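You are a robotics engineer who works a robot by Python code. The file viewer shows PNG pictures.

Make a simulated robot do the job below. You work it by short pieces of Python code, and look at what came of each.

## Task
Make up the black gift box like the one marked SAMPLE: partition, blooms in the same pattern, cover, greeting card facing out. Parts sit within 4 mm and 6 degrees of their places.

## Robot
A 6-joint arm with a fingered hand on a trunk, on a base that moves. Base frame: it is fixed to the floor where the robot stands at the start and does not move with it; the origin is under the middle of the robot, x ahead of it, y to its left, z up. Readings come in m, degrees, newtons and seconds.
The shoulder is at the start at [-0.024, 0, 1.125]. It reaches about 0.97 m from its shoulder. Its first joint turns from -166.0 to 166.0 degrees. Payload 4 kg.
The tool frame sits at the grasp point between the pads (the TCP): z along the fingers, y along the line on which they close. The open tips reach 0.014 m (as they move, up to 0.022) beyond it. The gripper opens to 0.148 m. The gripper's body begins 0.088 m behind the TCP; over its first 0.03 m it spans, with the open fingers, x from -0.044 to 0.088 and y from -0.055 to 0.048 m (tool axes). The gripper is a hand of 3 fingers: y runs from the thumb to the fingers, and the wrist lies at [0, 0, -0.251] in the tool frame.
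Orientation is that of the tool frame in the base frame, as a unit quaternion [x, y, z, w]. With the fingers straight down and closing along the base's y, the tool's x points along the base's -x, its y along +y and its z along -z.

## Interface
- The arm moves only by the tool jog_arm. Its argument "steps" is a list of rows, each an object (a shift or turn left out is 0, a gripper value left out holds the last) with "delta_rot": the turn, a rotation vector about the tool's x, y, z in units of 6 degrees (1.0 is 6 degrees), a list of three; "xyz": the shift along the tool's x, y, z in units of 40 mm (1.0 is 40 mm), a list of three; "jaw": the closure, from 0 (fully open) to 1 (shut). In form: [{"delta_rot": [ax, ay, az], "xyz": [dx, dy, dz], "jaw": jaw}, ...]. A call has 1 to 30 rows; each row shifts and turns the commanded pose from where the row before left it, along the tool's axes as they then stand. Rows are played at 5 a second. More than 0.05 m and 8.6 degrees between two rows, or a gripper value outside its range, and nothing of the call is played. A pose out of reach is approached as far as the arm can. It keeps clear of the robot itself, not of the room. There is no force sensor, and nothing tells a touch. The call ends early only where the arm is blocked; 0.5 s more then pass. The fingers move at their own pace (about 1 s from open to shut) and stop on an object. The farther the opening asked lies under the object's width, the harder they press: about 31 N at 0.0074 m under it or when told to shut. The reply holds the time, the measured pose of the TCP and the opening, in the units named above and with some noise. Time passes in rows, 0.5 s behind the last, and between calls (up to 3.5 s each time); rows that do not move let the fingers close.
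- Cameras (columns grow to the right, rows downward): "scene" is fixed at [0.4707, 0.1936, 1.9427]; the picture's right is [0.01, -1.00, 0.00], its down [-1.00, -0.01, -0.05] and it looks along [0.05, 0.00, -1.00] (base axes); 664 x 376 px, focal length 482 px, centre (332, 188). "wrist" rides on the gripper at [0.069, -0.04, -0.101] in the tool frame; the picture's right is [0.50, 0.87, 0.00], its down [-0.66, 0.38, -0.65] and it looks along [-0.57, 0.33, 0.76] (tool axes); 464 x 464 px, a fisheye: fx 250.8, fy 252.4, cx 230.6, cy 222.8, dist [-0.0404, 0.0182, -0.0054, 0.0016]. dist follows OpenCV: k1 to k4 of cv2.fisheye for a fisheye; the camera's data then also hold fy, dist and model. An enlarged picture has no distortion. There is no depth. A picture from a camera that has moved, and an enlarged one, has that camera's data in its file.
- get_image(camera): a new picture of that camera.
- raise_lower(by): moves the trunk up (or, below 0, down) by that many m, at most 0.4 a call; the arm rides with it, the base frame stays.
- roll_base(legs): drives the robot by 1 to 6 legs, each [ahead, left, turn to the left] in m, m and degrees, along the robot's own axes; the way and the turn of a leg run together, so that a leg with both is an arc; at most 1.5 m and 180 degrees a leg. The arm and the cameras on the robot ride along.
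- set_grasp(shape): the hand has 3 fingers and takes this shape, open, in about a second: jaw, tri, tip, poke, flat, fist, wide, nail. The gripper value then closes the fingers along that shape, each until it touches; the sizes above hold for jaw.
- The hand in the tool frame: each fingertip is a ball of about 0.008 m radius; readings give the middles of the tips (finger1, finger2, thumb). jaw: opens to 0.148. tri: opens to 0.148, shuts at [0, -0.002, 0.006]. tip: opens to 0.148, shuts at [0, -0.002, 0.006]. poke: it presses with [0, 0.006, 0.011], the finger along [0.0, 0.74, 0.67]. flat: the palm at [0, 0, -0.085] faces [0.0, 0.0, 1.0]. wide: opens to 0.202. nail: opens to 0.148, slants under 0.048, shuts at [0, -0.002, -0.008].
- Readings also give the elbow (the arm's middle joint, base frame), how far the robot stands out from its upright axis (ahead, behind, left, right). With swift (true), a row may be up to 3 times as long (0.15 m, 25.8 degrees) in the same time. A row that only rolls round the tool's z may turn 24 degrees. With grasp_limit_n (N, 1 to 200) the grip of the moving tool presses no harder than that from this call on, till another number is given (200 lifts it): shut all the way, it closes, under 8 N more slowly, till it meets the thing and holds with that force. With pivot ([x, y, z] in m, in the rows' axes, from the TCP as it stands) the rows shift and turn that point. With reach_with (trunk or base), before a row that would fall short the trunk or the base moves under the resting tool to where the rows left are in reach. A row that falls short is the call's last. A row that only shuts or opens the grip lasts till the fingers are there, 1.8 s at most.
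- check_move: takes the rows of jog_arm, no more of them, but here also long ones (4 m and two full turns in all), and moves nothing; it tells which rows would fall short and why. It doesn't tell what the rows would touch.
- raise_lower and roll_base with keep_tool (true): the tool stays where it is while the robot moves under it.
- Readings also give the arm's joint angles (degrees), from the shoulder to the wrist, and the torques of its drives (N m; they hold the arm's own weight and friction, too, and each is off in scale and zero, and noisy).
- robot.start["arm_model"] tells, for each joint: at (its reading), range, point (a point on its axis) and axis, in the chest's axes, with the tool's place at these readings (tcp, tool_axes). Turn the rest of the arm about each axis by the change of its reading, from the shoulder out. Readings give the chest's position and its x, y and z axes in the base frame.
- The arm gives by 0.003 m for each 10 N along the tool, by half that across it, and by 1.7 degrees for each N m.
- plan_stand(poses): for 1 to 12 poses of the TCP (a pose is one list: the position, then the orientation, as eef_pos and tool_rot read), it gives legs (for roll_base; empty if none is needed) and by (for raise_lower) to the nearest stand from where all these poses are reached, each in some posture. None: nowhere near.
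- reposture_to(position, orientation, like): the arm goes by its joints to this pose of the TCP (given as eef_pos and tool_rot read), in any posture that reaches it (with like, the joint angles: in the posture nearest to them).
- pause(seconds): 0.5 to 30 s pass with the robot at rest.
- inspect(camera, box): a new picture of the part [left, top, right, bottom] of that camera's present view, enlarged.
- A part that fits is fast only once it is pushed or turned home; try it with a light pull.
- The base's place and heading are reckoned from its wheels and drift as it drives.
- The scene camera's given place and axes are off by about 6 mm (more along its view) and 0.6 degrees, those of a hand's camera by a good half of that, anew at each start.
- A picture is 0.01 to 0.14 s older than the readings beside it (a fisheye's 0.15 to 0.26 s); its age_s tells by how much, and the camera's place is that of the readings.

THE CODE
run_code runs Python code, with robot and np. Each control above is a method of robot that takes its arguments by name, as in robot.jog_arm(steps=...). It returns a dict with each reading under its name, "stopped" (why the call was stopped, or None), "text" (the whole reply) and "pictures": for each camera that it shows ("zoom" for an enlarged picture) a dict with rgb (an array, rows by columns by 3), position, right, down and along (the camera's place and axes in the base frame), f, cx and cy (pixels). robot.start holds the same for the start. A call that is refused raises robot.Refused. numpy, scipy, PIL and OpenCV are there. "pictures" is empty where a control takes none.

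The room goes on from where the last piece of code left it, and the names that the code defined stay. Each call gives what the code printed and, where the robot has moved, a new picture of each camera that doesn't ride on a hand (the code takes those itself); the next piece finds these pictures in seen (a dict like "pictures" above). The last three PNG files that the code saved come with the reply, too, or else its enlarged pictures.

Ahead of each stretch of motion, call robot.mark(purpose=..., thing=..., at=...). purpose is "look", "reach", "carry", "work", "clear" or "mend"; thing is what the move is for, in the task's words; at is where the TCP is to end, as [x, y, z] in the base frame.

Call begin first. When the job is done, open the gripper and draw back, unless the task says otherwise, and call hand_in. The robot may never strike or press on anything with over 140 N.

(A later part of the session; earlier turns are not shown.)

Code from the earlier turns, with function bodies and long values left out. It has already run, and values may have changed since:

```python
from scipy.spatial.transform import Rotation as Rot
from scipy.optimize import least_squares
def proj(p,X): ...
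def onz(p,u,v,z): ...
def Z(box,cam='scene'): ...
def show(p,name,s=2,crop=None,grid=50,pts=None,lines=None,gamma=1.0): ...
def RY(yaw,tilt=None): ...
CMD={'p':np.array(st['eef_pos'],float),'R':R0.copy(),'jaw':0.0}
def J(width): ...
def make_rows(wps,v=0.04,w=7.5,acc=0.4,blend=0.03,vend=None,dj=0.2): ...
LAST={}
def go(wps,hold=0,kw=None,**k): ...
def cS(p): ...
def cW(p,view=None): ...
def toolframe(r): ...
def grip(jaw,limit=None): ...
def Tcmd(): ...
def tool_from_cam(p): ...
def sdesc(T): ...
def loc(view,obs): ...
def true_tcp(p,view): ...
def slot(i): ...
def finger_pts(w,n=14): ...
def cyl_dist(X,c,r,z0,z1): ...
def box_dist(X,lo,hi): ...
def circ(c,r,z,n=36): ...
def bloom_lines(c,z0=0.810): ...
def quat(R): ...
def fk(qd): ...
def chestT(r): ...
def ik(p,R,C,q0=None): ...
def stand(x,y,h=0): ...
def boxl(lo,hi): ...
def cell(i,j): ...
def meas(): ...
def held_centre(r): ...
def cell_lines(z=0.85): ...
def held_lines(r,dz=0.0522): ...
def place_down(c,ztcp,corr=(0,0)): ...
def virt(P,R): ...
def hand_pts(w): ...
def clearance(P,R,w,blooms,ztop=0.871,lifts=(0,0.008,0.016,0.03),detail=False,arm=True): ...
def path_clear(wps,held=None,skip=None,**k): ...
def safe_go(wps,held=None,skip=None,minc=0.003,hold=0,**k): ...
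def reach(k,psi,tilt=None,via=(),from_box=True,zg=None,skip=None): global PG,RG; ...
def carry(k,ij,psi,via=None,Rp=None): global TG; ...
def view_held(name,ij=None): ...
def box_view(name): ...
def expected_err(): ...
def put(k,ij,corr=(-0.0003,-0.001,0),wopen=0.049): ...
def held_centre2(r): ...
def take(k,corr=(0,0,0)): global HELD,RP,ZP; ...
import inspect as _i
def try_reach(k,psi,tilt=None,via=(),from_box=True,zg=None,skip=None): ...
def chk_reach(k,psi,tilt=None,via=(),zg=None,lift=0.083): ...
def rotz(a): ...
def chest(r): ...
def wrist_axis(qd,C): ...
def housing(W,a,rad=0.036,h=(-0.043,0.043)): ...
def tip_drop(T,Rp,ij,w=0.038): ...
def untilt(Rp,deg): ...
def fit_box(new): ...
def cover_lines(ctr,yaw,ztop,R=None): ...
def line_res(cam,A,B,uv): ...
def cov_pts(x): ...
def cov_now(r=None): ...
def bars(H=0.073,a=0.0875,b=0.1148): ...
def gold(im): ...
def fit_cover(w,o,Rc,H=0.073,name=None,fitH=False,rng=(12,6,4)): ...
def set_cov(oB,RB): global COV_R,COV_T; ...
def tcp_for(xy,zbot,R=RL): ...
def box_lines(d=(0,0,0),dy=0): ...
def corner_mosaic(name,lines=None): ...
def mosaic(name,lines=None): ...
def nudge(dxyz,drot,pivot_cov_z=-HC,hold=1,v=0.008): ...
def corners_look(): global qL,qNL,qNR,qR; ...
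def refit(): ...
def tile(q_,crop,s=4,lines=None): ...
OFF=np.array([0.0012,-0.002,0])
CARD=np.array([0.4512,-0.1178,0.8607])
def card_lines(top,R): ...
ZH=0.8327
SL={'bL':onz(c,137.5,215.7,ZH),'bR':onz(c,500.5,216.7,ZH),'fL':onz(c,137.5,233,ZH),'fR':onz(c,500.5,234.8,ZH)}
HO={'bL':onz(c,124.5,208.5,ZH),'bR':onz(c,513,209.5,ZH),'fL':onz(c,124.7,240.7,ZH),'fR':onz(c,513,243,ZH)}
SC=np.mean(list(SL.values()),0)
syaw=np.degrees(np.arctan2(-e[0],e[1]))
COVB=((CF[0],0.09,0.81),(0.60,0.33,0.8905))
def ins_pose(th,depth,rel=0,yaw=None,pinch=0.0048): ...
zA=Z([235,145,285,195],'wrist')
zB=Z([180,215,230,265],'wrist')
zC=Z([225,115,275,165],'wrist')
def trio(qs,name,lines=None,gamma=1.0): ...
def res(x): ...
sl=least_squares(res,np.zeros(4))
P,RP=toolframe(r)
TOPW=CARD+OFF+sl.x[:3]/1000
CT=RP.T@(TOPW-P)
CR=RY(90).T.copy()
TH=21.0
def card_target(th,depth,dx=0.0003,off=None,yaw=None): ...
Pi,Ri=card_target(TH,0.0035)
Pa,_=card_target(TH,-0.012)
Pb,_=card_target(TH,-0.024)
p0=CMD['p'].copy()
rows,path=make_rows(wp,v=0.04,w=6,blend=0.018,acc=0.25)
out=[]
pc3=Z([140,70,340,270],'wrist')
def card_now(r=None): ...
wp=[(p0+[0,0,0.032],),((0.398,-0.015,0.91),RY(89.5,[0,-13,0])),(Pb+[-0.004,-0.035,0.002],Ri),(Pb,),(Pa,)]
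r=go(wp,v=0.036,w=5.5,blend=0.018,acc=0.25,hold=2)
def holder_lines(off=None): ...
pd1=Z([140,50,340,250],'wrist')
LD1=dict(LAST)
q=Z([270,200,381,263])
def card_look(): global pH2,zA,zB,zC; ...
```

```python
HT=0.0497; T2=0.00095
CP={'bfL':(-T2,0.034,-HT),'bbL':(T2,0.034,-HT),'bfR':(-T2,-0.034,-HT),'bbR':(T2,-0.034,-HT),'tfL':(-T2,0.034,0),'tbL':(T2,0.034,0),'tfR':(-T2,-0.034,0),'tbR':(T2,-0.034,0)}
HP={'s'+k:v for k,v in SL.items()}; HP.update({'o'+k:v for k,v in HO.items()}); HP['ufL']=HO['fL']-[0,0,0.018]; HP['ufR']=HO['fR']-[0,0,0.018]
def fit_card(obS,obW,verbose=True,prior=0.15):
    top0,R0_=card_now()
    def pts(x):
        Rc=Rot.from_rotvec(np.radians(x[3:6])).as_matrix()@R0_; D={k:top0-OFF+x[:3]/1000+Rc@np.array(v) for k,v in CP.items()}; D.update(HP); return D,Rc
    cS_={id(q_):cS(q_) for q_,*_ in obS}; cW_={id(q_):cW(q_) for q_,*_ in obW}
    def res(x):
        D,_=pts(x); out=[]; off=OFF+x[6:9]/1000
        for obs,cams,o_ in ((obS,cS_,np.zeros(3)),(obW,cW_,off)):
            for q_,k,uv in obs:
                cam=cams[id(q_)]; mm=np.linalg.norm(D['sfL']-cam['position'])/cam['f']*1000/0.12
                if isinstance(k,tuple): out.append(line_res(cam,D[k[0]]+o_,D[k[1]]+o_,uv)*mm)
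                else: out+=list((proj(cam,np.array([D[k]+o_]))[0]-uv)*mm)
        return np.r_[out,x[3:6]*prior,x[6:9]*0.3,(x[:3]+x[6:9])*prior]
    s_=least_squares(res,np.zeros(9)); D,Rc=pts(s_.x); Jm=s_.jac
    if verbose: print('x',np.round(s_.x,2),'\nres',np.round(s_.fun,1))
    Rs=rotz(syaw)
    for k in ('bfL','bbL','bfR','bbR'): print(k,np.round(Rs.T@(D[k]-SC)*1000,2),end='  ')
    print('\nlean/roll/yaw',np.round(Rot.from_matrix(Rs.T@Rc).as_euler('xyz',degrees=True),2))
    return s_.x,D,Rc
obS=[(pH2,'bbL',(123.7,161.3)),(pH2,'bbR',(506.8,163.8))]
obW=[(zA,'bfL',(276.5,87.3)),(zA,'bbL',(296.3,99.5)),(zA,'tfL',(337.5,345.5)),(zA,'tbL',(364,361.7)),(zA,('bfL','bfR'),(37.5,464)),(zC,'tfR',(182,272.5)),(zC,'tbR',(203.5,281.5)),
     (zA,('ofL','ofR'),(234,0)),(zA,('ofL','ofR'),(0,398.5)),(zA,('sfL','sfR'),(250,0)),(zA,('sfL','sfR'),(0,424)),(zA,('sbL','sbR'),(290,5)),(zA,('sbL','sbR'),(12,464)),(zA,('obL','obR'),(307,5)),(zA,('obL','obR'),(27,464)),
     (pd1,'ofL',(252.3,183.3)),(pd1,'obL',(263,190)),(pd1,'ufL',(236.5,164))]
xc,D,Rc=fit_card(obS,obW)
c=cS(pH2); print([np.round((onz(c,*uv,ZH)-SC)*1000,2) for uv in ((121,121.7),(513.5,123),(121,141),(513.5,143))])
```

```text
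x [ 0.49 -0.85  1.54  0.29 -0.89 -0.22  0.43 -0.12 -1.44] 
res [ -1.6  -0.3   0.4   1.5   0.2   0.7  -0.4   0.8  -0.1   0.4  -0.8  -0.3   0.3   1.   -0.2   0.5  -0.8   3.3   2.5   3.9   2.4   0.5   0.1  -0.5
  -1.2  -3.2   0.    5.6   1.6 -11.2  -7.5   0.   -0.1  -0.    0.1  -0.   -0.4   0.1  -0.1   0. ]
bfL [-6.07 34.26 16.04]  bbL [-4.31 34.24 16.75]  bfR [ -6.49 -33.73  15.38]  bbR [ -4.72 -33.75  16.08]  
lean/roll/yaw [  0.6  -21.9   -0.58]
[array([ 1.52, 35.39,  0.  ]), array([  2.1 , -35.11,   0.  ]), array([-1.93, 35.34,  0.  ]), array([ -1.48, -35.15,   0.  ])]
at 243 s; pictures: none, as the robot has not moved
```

```python
xc,D,Rc=fit_card(obS,obW[:-1])
off=OFF+xc[6:9]/1000
cam=cW(pd1)
for h in (0.018,0.02,0.022): print(h,proj(cam,np.array([HO['fL']+off-[0,0,h]])))
o_,Rcv=np.r_[0.5114,0.209,0.8905],rotz(0.71)
show(cam,'a.png',2,gamma=0.8,lines=[[o_+off+Rcv@A,o_+off+Rcv@B] for A,B in bars(0.0755)]+holder_lines(off)+[np.array(L_)+off for L_ in box_lines()])
```

```text
x [ 0.62 -0.87  1.6   0.3  -0.85 -0.22  0.18 -0.05 -1.35] 
res [-1.6 -1.1  0.4  0.6  0.   0.1 -0.5  0.2  0.1  0.4 -0.6 -0.3 -0.1  0.5  0.4 -0.  -0.1  1.9  1.2  2.6  1.1 -0.8 -1.1 -1.8 -2.4 -4.3 -1.3  4.6  0.4
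  0.  -0.1 -0.   0.1 -0.  -0.4  0.1 -0.1  0. ]
bfL [-5.97 34.26 16.09]  bbL [-4.21 34.24 16.8 ]  bfR [ -6.39 -33.73  15.41]  bbR [ -4.63 -33.75  16.12]  
lean/roll/yaw [  0.62 -21.86  -0.59]
0.018 [[232.6508 161.2611]]
0.02 [[230.7646 159.0319]]
0.022 [[228.9057 156.835 ]]
at 243 s; pictures: a.png
```

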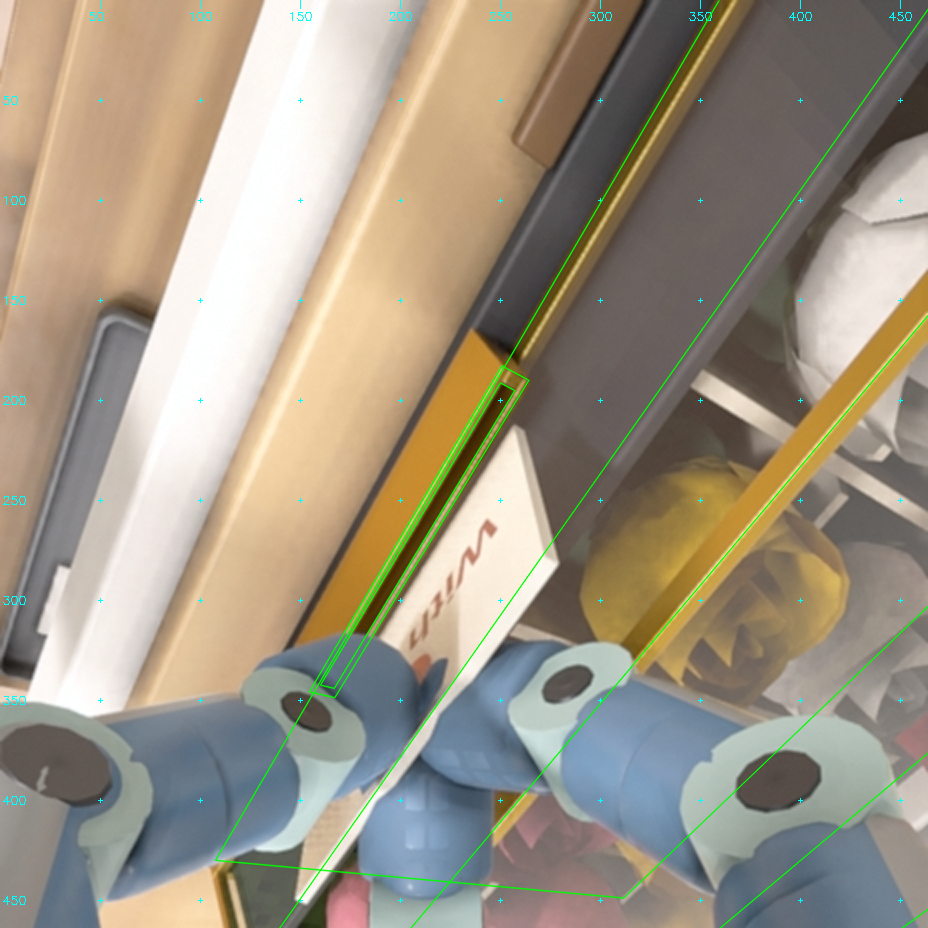

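```python
def adopt(xc,D,Rc):
    global CT,CR,OFF
    OFF=OFF+xc[6:9]/1000; P,R=toolframe(LAST); top=(D['tfL']+D['tbL']+D['tfR']+D['tbR'])/4+OFF
    CT=R.T@(top-P); CR=R.T@Rc
adopt(xc,D,Rc); print(CT,OFF)
def card_state(r=None):
    top,Rc=card_now(r); Rs=rotz(syaw)
    return {k:np.round(Rs.T@(top+Rc@np.array(CP[k])-OFF-SC)*1000,2) for k in ('bfL','bfR','bbL','bbR')}
def card_step(dmm,drot=(0,0,0),v=0.004,hold=1):
    top,Rc=card_now(); piv=top+Rc@[0,0,-HT]+(CMD['p']-meas()); Dm=Rot.from_rotvec(np.radians(drot)).as_matrix()
    tgt=piv+Dm@(CMD['p']-piv)+np.array(dmm)/1000; m0=meas(); step=tgt-CMD['p']
    r=go([(tgt,Dm@CMD['R'])],v=v,w=2,acc=0.5,hold=hold); print('asked',np.round(step*1000,1),'got',np.round((meas()-m0)*1000,1),r['joint angles'],r['joint torques']); print(card_state()); return r
r=card_step((4.6,-0.25,-12.7),(-0.6,0,0.35),v=0.005)
def card_look():
    global zA,zB,zC,pH2
    zA=Z([222,102,280,160],'wrist'); zB=Z([235,150,285,200],'wrist'); zC=Z([180,215,230,265],'wrist')
    show(cW(zA),'a.png',2,gamma=0.9,grid=25); trio([zB,zC],'b.png',gamma=1.1,lines=card_lines(*card_now()))
    pH2=Z([302,224,354,253]); show(cS(pH2),'c.png',2,gamma=0.6,grid=25)
card_look()
```

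```text
[-0.     -0.0022  0.0017] [ 0.0014 -0.002  -0.0013]
t 243.7 pos [0.4012 0.205  0.8815] err mm [ 0.1 -0.1  0.2] rot err [ 0.3  -0.35 -0.02] w 0.0017 stop None
asked [  4.6   0.2 -12.7] got [  6.2  -0.7 -14.4] [-49.6, 26.0, 0.0, 128.9, -77.1, 22.2, 120.7] [-0.94, -15.59, 0.95, -3.66, -0.27, 0.17, -0.03]
{'bfL': array([ 0.23, 33.15,  1.44]), 'bfR': array([  0.36, -34.85,   1.45]), 'bbL': array([ 1.99, 33.16,  2.16]), 'bbR': array([  2.12, -34.84,   2.17])}
at 244 s; pictures: scene, a.png, b.png, c.png
```

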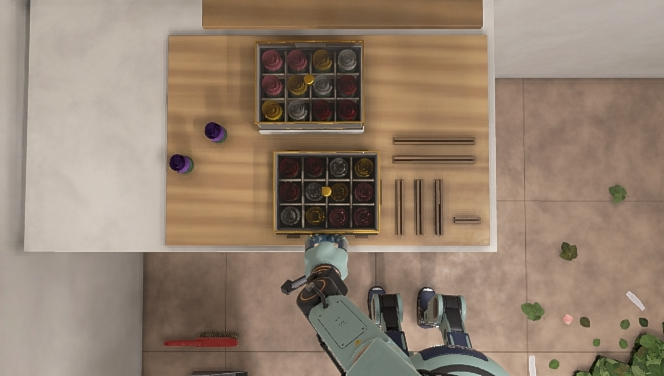

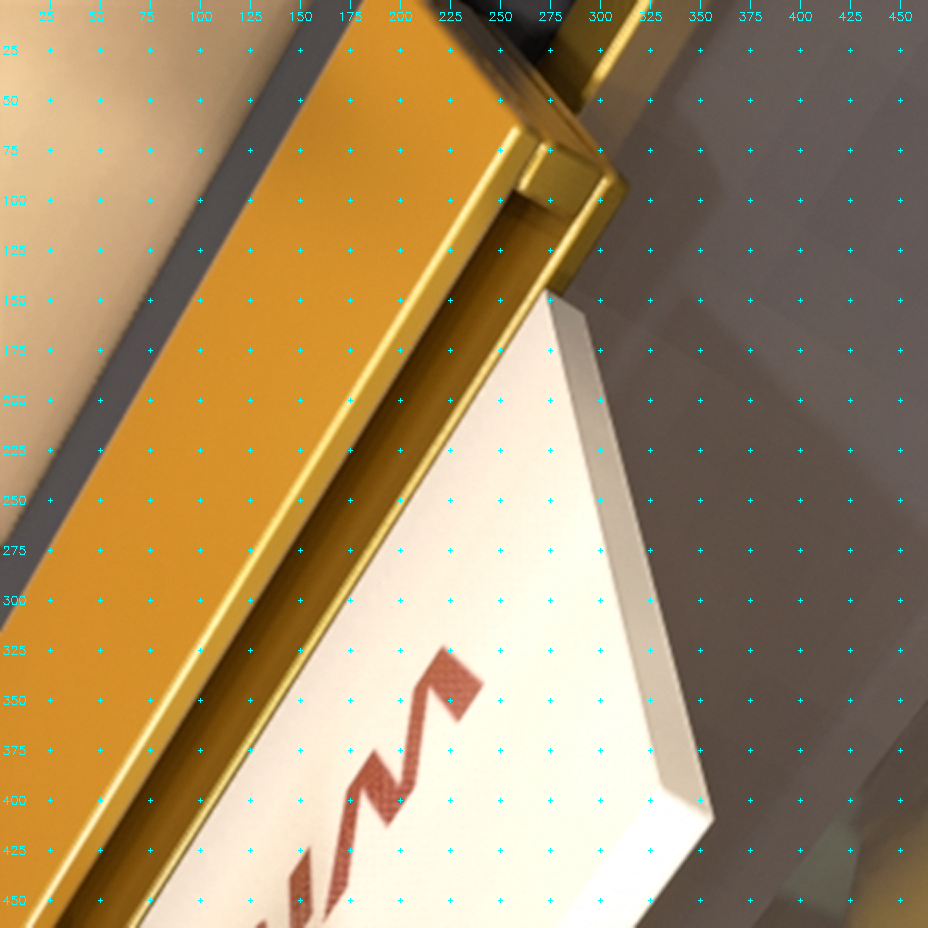

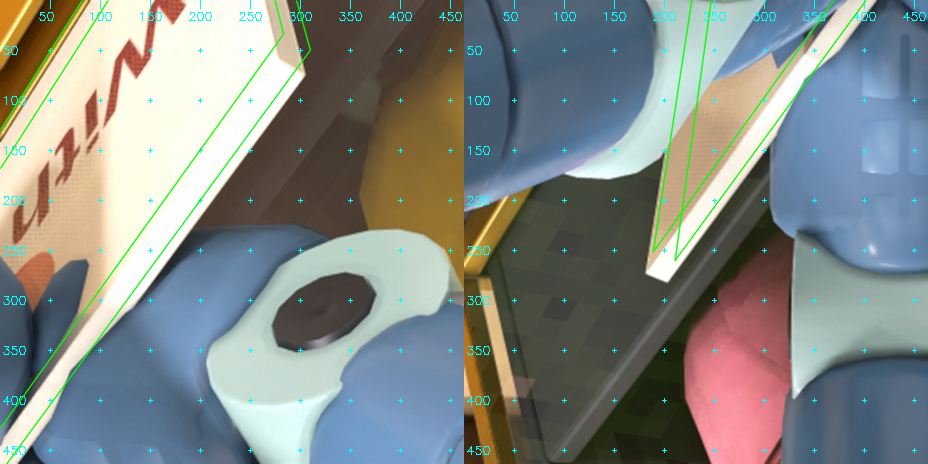

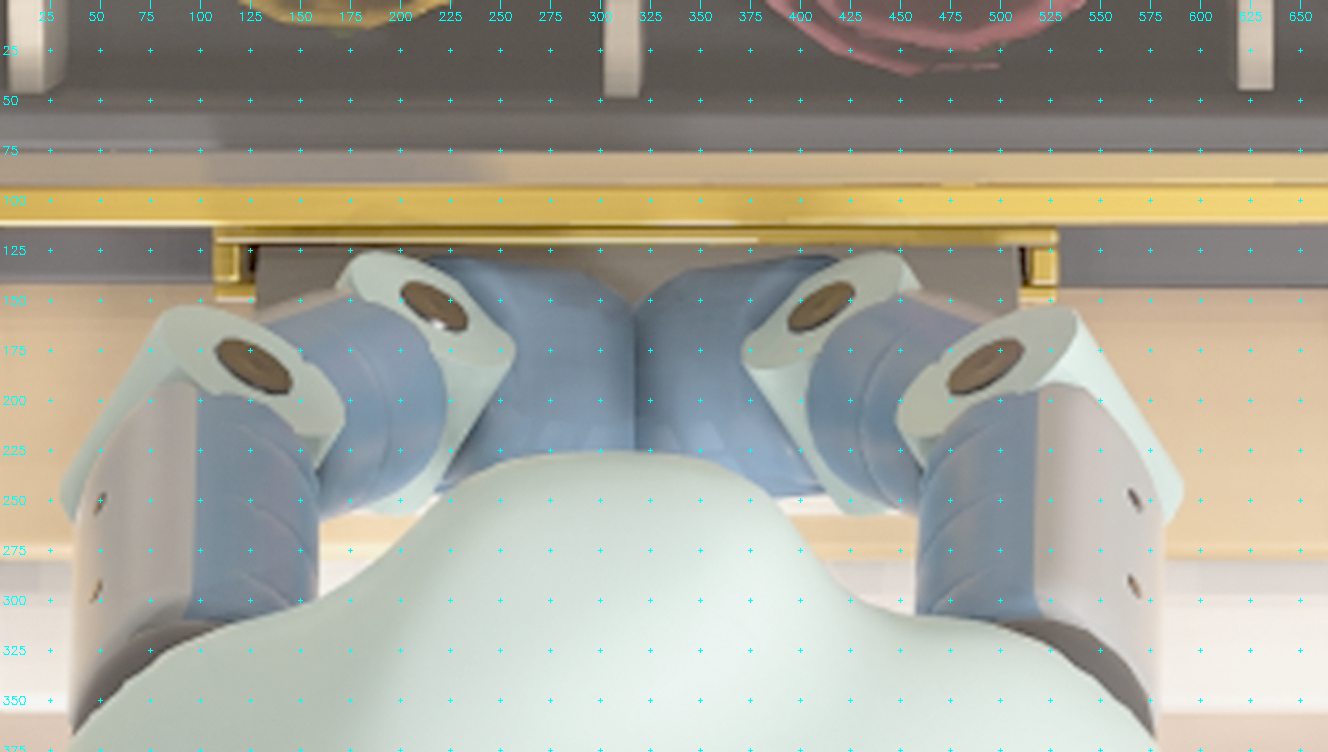

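```python
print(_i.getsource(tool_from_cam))
for q_ in (pd1,zA,zB,zC): print(tool_from_cam(q_))
print(LAST['eef_pos'],LD1['eef_pos'])
obS=[(pH2,'bbL',(129.3,122.3)),(pH2,'bbR',(508.3,123.5))]
obW=[(zA,'bfL',(272.3,143.7)),(zA,'bbL',(291.5,156.5)),(zA,'tfL',(331,393.5)),(zA,'tbL',(357,409)),(zA,('bfL','bfR'),(68,464)),(zC,'tfR',(182,272.5)),(zC,'tbR',(203.5,281.5)),
     (zA,('ofL','ofR'),(255,64)),(zA,('ofL','ofR'),(12,464)),(zA,'sfL',(257.5,95)),(zA,('sfL','sfR'),(28,464)),(zA,'sbL',(284.5,109.5)),(zA,('sbL','sbR'),(63,464)),(zA,'obL',(315,90)),(zA,'ofL',(259,59))]
xc,D,Rc=fit_card(obS,obW)
```

```text
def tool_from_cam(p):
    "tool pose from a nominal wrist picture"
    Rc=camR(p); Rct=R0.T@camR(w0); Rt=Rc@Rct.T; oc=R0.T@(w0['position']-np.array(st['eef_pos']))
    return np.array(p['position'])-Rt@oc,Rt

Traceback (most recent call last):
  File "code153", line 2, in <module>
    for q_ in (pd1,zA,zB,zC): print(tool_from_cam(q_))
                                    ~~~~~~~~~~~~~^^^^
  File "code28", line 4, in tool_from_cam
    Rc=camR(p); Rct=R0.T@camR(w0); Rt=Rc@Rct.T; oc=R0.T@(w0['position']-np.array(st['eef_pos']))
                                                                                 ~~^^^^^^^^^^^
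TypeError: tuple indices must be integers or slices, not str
at 244 s; pictures: none, as the robot has not moved
```

```python
st=robot.start
for q_ in (pd1,zA,zB,zC): print(q_['position'],np.round(q_['along'],4))
print(LAST['eef_pos'],LD1['eef_pos'],LAST['tool_rot'],LD1['tool_rot'])
w=robot.get_image(camera='wrist'); print(w.get('eef_pos'),w.get('tool_rot'),w['pictures']['wrist']['position'])
obS=[(pH2,'bbL',(129.3,122.3)),(pH2,'bbR',(508.3,123.5))]
obW=[(zA,'bfL',(272.3,143.7)),(zA,'bbL',(291.5,156.5)),(zA,'tfL',(331,393.5)),(zA,'tbL',(357,409)),(zA,('bfL','bfR'),(68,464)),(zC,'tfR',(182,272.5)),(zC,'tbR',(203.5,281.5)),
     (zA,('ofL','ofR'),(255,64)),(zA,('ofL','ofR'),(12,464)),(zA,'sfL',(257.5,95)),(zA,('sfL','sfR'),(28,464)),(zA,'sbL',(284.5,109.5)),(zA,('sbL','sbR'),(63,464)),(zA,'obL',(315,90)),(zA,'ofL',(259,59))]
xc,D,Rc=fit_card(obS,obW)
```

```text
[0.3224 0.2735 0.9749] [ 0.5789 -0.5606 -0.5921]
[0.3267 0.2721 0.9609] [ 0.5884 -0.5614 -0.582 ]
[0.3267 0.2721 0.9609] [ 0.5884 -0.5614 -0.582 ]
[0.3267 0.2721 0.9609] [ 0.5884 -0.5614 -0.582 ]
[0.4012, 0.205, 0.8815] [0.395, 0.2057, 0.8959] [0.69, 0.7, 0.13, 0.132] [0.694, 0.697, 0.131, 0.127]
None None [0.3267 0.2721 0.9609]
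x [-0.33  0.24  1.83  0.23 -0.17  0.01 -0.48 -1.01 -0.06] 
res [ 0.8  0.9  2.3 -0.1  1.2 -0.8  0.6 -1.4  0.6  0.3 -0.4 -0.2  0.7  0.1  0.2 -0.4 -0.2  1.2 -0.4 -1.4  0.2 -0.6  0.2  0.9 -0.9 -0.8 -0.2  0.2  1.2
  0.  -0.   0.  -0.1 -0.3 -0.  -0.1 -0.1  0.3]
bfL [ 0.04 33.59  3.46]  bbL [ 1.79 33.59  4.18]  bfR [  0.19 -34.41   3.2 ]  bbR [  1.95 -34.41   3.92]  
lean/roll/yaw [  0.24 -22.37   0.04]
at 244 s; pictures: none, as the robot has not moved
```

```python
adopt(xc,D,Rc); print(card_state())
r=card_step((-1.2,0.4,-1.5),v=0.002)
card_look()
```

```text
{'bfL': array([ 0.04, 33.59,  3.46]), 'bfR': array([  0.19, -34.41,   3.2 ]), 'bbL': array([ 1.79, 33.59,  4.18]), 'bbR': array([  1.95, -34.41,   3.92])}
t 244.5 pos [0.3995 0.205  0.8807] err mm [-0.4 -0.5  0.9] rot err [ 0.3  -0.35 -0.02] w 0.0017 stop None
asked [-1.2  0.4 -1.5] got [-1.7  0.  -0.8] [-49.7, 26.2, 0.0, 129.1, -77.9, 22.1, 121.5] [-0.89, -15.03, 0.92, -3.85, -0.24, 0.16, -0.02]
{'bfL': array([-1.66, 33.6 ,  2.66]), 'bfR': array([ -1.51, -34.4 ,   2.4 ]), 'bbL': array([ 0.09, 33.6 ,  3.38]), 'bbR': array([  0.25, -34.4 ,   3.12])}
at 245 s; pictures: scene, a.png, b.png, c.png
```

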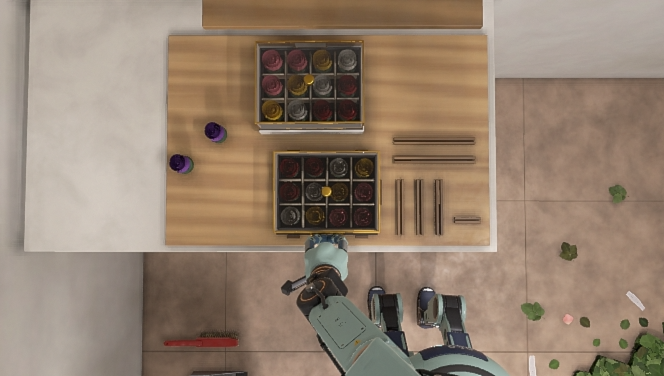

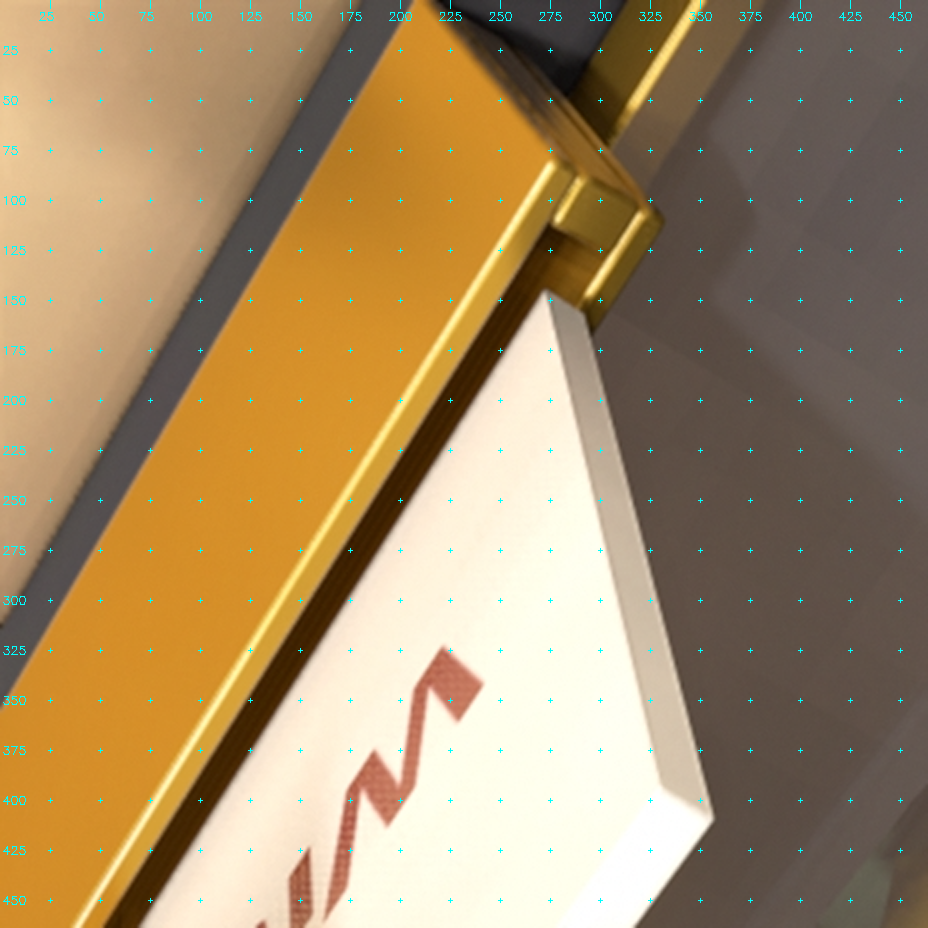

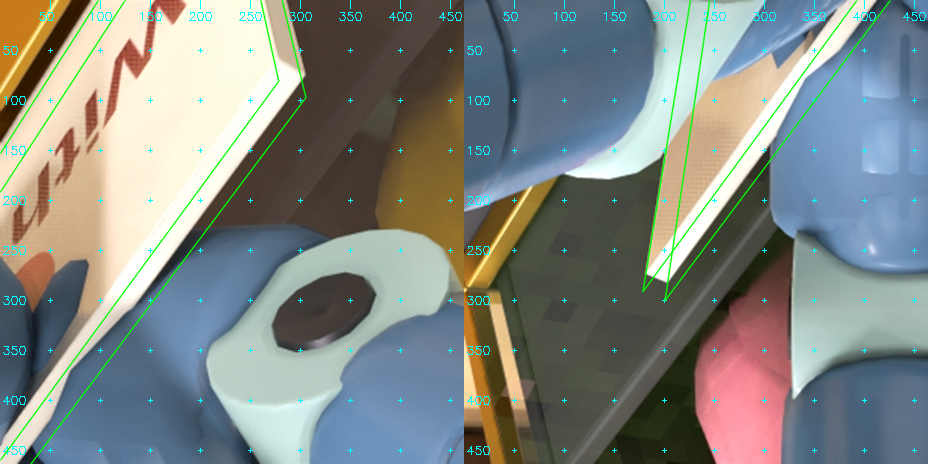

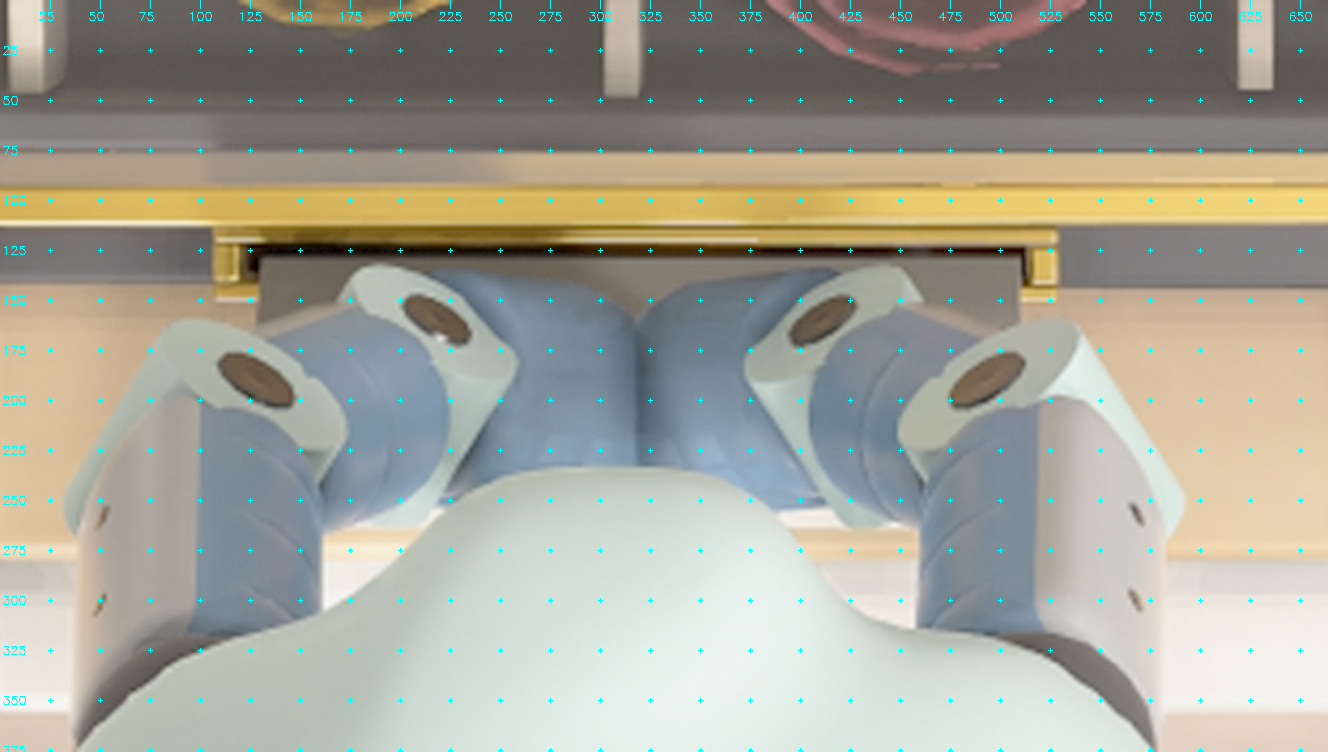

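```python
obS=[(pH2,'bbL',(130.7,128.2)),(pH2,'bbR',(509.5,129.7))]
obW=[(zA,'bfL',(272.3,143.7)),(zA,'bbL',(291.5,156.5)),(zA,'tfL',(331,393.5)),(zA,'tbL',(357,409)),(zA,('bfL','bfR'),(69,464)),(zC,'tfR',(182,272.5)),(zC,'tbR',(203.5,281.5)),
     (zA,('ofL','ofR'),(273,81)),(zA,('ofL','ofR'),(36,464)),(zA,'sfL',(275,112)),(zA,('sfL','sfR'),(52,464)),(zA,'sbL',(302.5,126.5)),(zA,'obL',(333,107.5)),(zA,'ofL',(277,76))]
xc,D,Rc=fit_card(obS,obW)
```

```text
x [ 0.62  0.06 -1.05 -0.14  0.06 -0.09 -0.23  0.57 -0.52] 
res [ 0.   0.3  0.9 -0.2  0.6 -0.  -0.  -0.6  0.6  0.2 -0.4 -0.2  0.   0.2  0.3 -0.3 -0.2  1.3 -0.1 -1.  -0.2 -0.2  0.1  0.3 -0.8 -1.1  0.4  1.  -0.
  0.  -0.  -0.1  0.2 -0.2  0.1  0.1 -0.2]
bfL [-1.04 33.52  1.5 ]  bbL [ 0.71 33.52  2.22]  bfR [ -1.   -34.48   1.41]  bbR [  0.76 -34.48   2.13]  
lean/roll/yaw [  0.09 -22.31   0.01]
at 245 s; pictures: none, as the robot has not moved
```

```python
adopt(xc,D,Rc)
m0=meas(); p0=CMD['p'].copy()
r=go([(p0+[0.0,0.0003,-0.0024],),(p0+[0.0008,0.0004,-0.0052],)],v=0.002,acc=0.7,blend=0.0005,hold=1); print(np.round((meas()-m0)*1000,1),r['joint torques'],r['fingertips'])
card_look()
```

```text
t 245.6 pos [0.4024 0.2062 0.8754] err mm [1.7 0.3 0.8] rot err [ 0.3  -0.35 -0.02] w 0.0017 stop None
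[ 2.9  1.2 -5.3] [-0.92, -16.12, 0.95, -3.69, -0.19, 0.22, -0.04] [[0.0055, 0.0037, 0.0059], [-0.0049, 0.0037, 0.0053], [0.0001, -0.0086, 0.0059]]
at 246 s; pictures: scene, a.png, b.png, c.png
```

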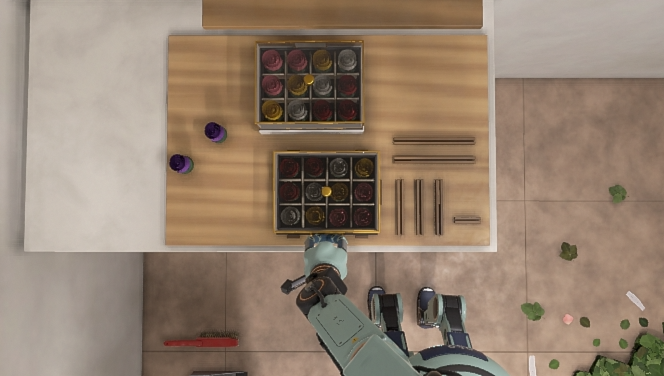

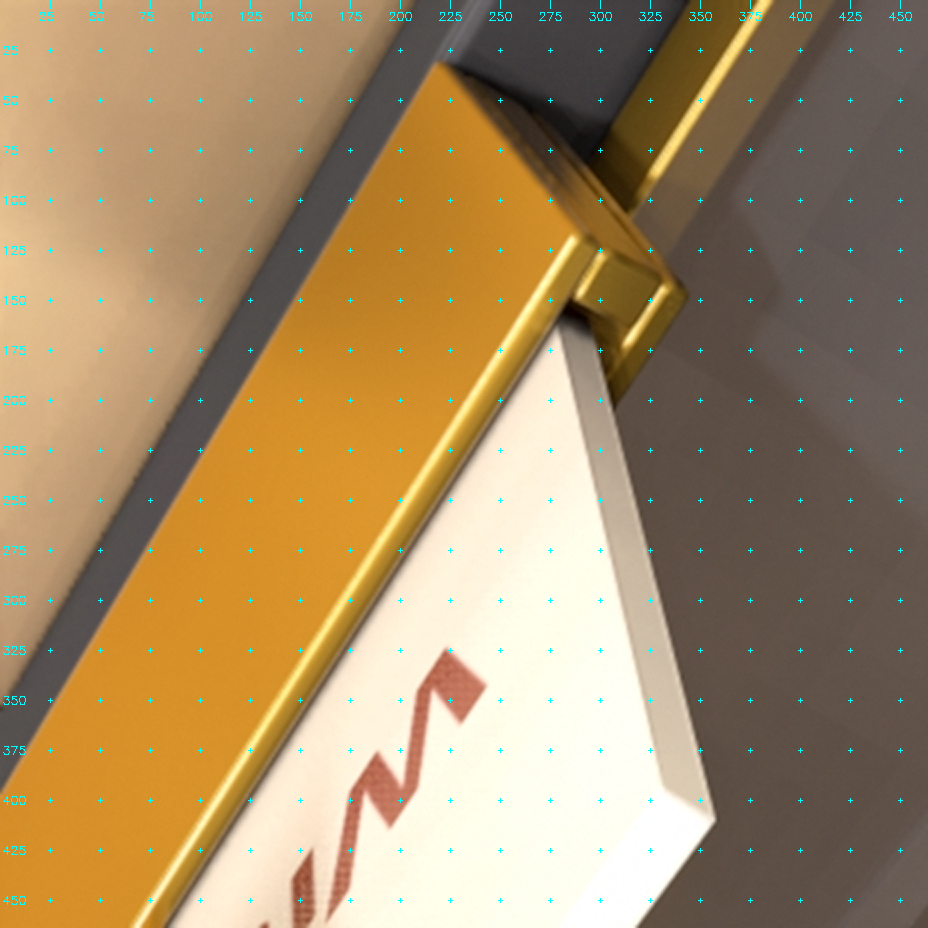

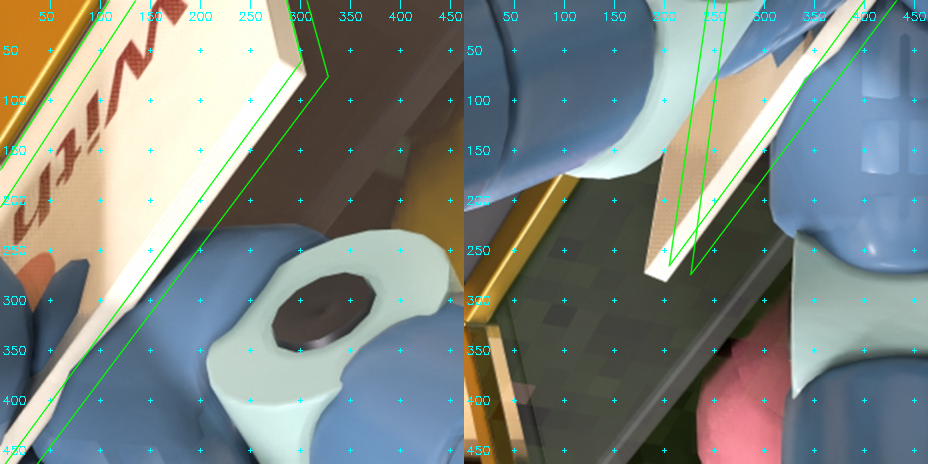

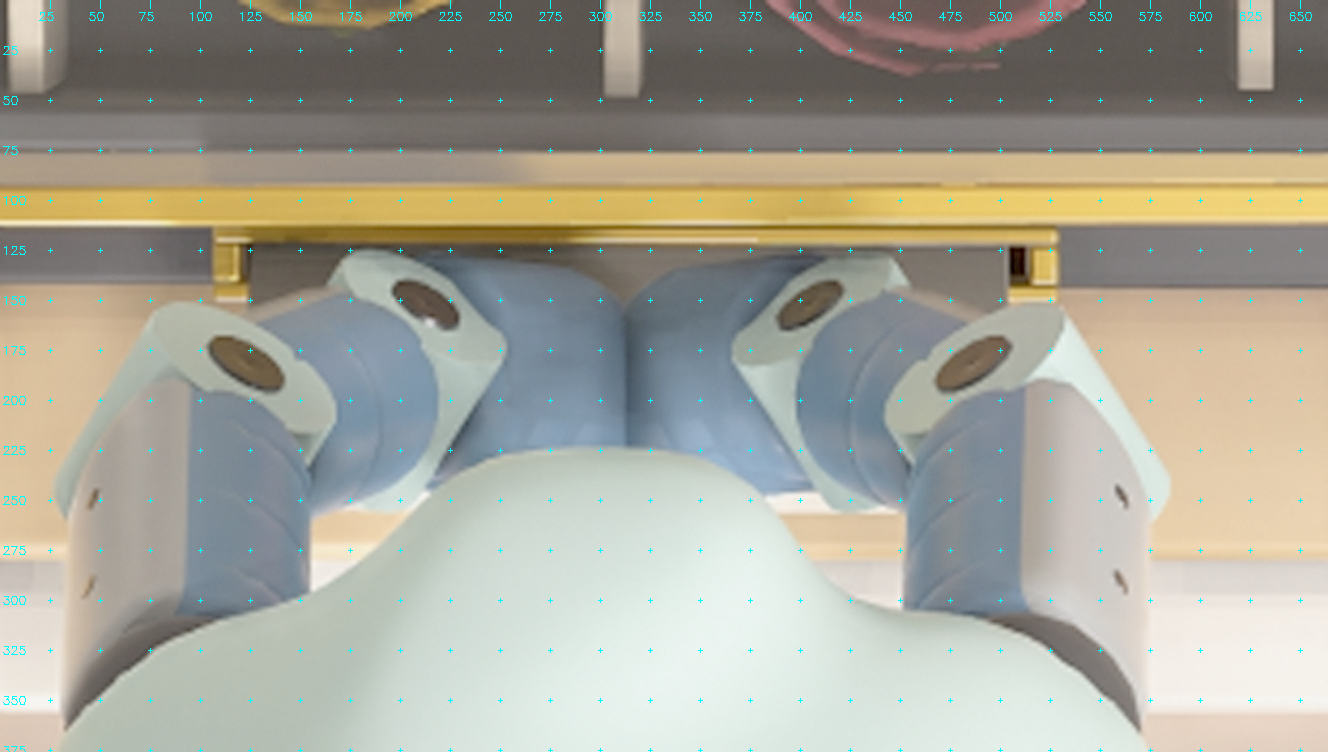

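```python
obS=[(pH2,('bbL','tbL'),(124,135)),(pH2,('bbR','tbR'),(503.5,135))]
obW=[(zA,('bfL','tfL'),(279,163)),(zA,('bbL','tbL'),(298,175)),(zA,'tfL',(332,393.5)),(zA,'tbL',(358,410)),(zC,'tfR',(181,272)),(zC,'tbR',(202.5,281.5)),
     (zA,('ofL','ofR'),(285,119)),(zA,('ofL','ofR'),(66,464)),(zA,'sfL',(286,151)),(zA,('sfL','sfR'),(81,464)),(zA,'sbL',(314,165.5)),(zA,'obL',(344.5,146)),(zA,'ofL',(289,114))]
xc,D,Rc=fit_card(obS,obW,prior=0.6)
robot.mark(purpose='clear',thing='greeting card',at=(meas()+[-0.008,0,0.018]).tolist())
r=grip(J(0.008))
card_look()
```

```text
x [-1.91 -0.21 -0.38  0.28  0.18  0.03 -0.71  0.27  1.47] 
res [ 0.4 -0.2  0.1  0.   0.5  0.6 -0.5 -0.6  0.3  0.4 -0.2 -0.5  0.8  0.4 -1.2 -0.6  1.1  0.  -0.2 -0.3 -1.4 -0.3  1.1  0.2  0.1  0.  -0.2  0.1  0.4
 -1.6  0.   0.7]
bfL [-0.21 34.73 -4.07]  bbL [ 1.55 34.73 -3.35]  bfR [ -0.13 -33.26  -4.5 ]  bbR [  1.63 -33.27  -3.78]  
lean/roll/yaw [  0.39 -22.13  -0.08]
t 246.4 pos [0.4024 0.2062 0.8756] err mm [1.7 0.3 1. ] rot err [ 0.3  -0.35 -0.02] w 0.0062 stop None
[[0.0078, 0.0057, 0.0049], [-0.0086, 0.0059, 0.0067], [0.0004, -0.0122, 0.0057]]
at 246 s; pictures: scene, a.png, b.png, c.png
```

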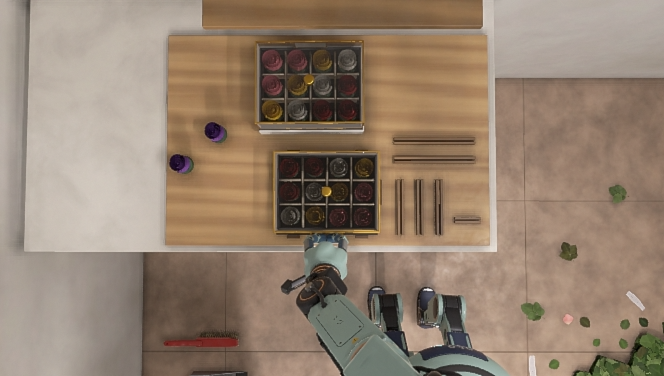

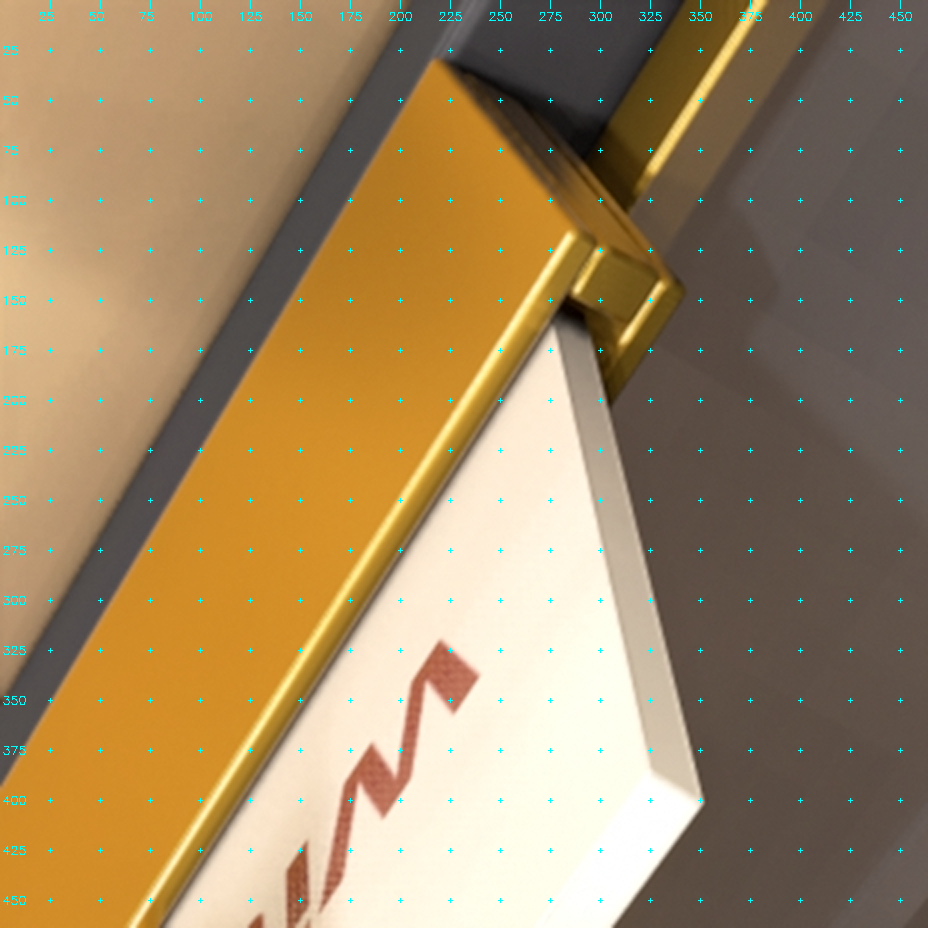

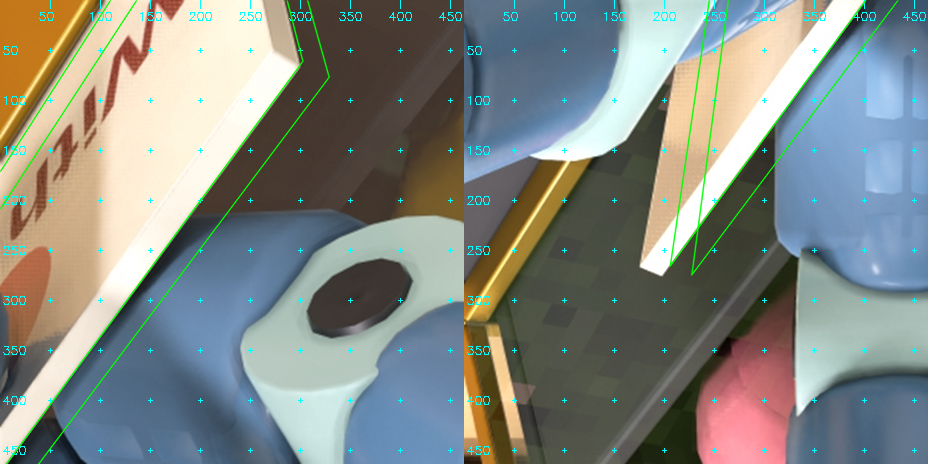

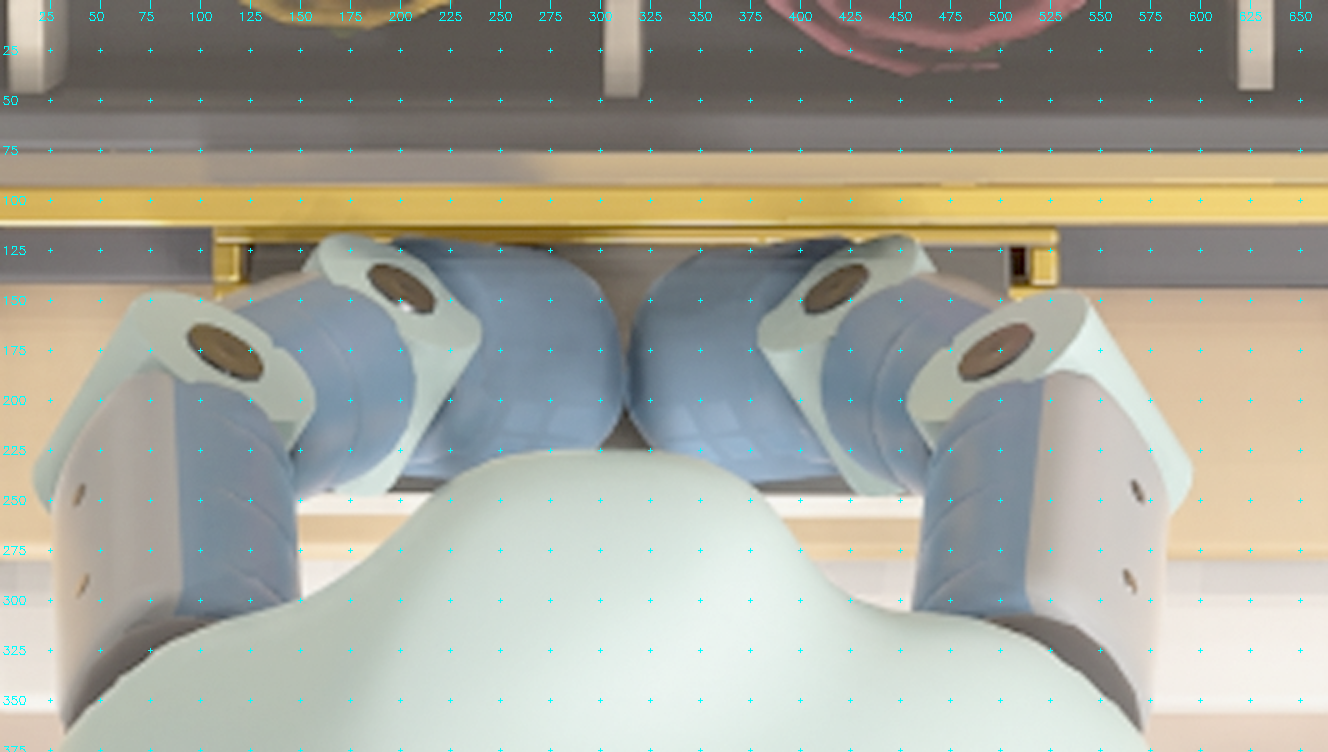

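```python
p0=CMD['p'].copy(); M0=meas().copy(); P0C=p0.copy()
e0=np.array([0.001,0,0])
robot.mark(purpose='reach',thing='front of the greeting card',at=(M0+[-0.029,0,-0.009]).tolist())
wp=[(p0+[-0.0007,0,0.008],),(p0+[-0.007,0,0.019],),(p0+e0+[-0.029,0,0.017],),(p0+e0+[-0.029,0,-0.008],)]
r=go(wp,v=0.011,acc=0.3,blend=0.006,hold=1); print(meas()-M0)
q=Z([140,50,340,250],'wrist'); show(cW(q),'a.png',2,gamma=0.8)
pH2=Z([302,224,354,253]); show(cS(pH2),'c.png',2,gamma=0.6,grid=25)
```

```text
t 248.5 pos [0.3722 0.2052 0.8672] err mm [-0.5 -0.7  0.6] rot err [ 0.31 -0.36 -0.1 ] w 0.006 stop None
[-0.0302 -0.001  -0.0084]
at 249 s; pictures: scene, a.png, c.png
```

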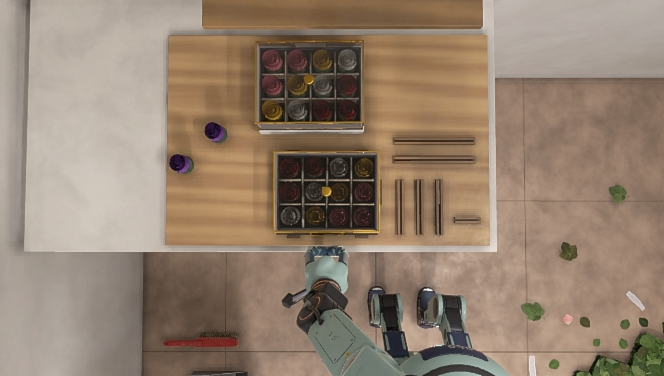

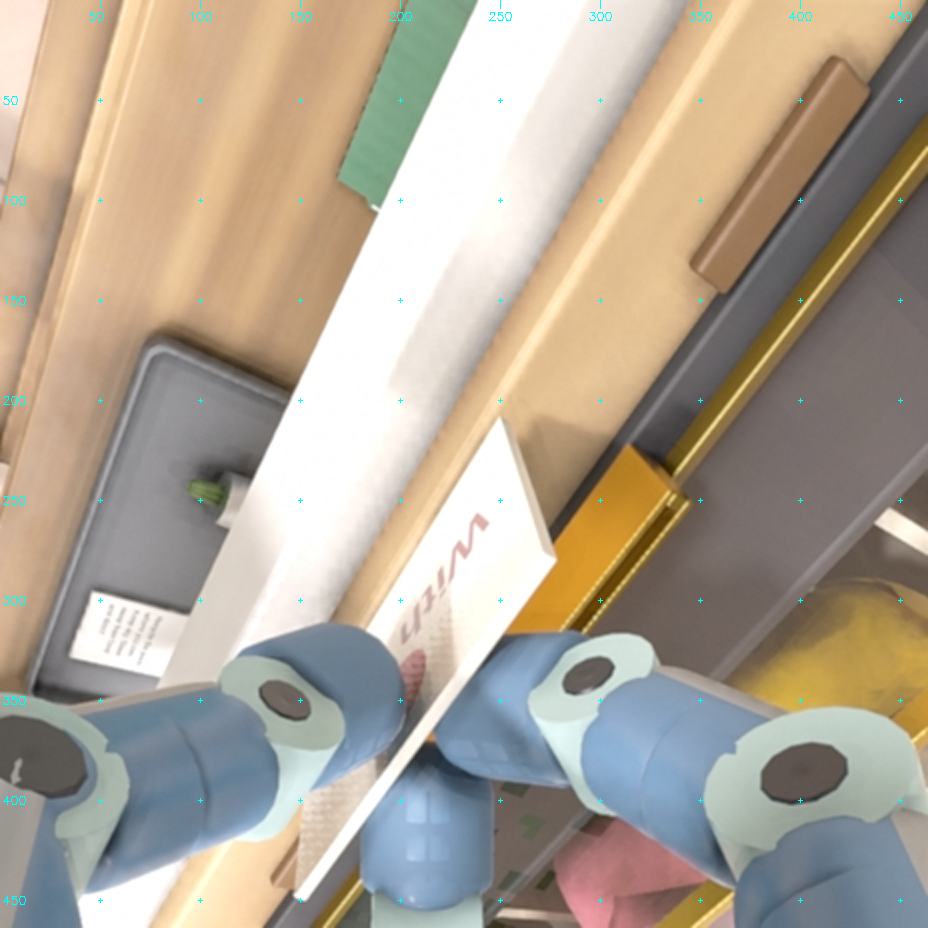

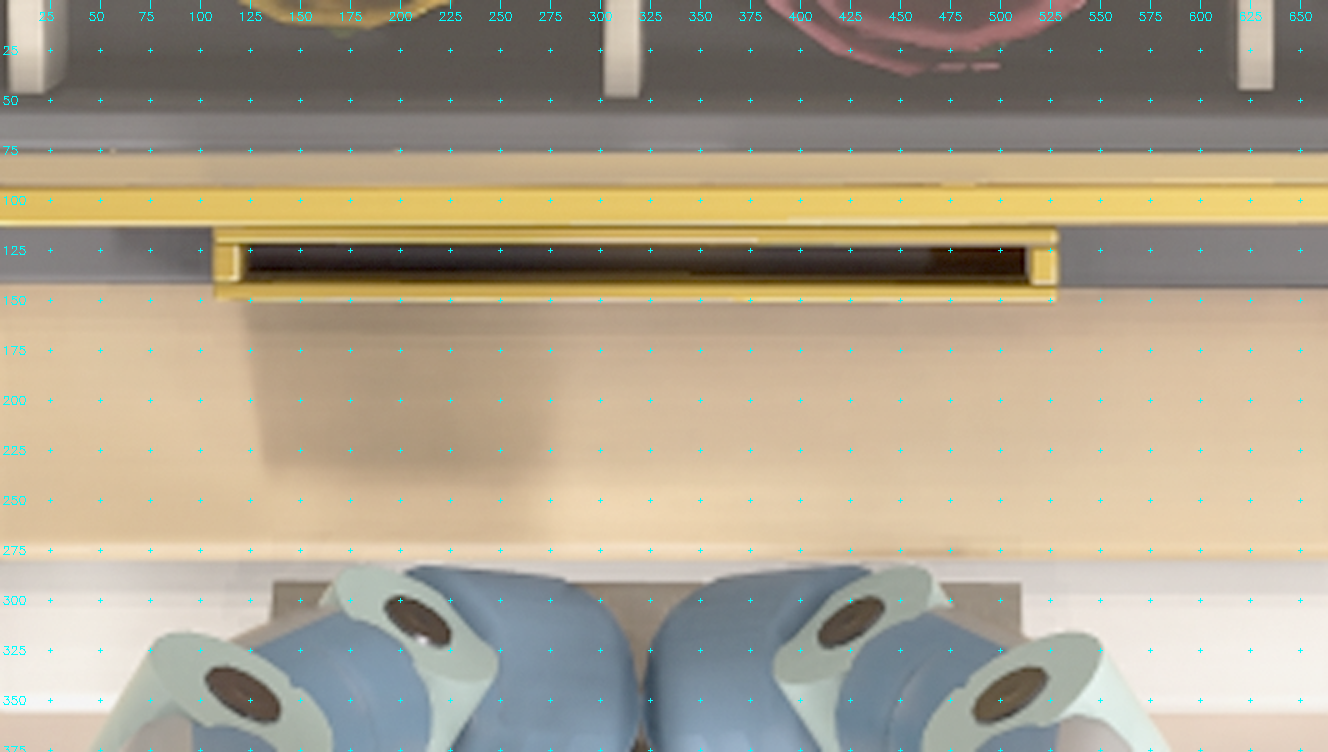

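```python
robot.mark(purpose='mend',thing='greeting card that stayed between the fingers',at=M0.tolist())
r=grip(1.0,10)
zA=Z([222,102,280,160],'wrist'); zB=Z([235,150,285,200],'wrist'); zC=Z([180,215,230,265],'wrist')
show(cW(zA),'a.png',2,gamma=0.9,grid=25); trio([zB,zC],'b.png',gamma=1.1)
pH2=Z([302,228,354,257]); show(cS(pH2),'c.png',2,gamma=0.6,grid=25)
```

```text
t 249.2 pos [0.3721 0.2052 0.8674] err mm [-0.6 -0.7  0.8] rot err [ 0.3  -0.35 -0.02] w 0.0007 stop None
[[0.0074, 0.004, 0.006], [-0.0053, 0.0044, 0.0059], [0.0004, -0.01, 0.0061]]
at 249 s; pictures: scene, a.png, b.png, c.png
```

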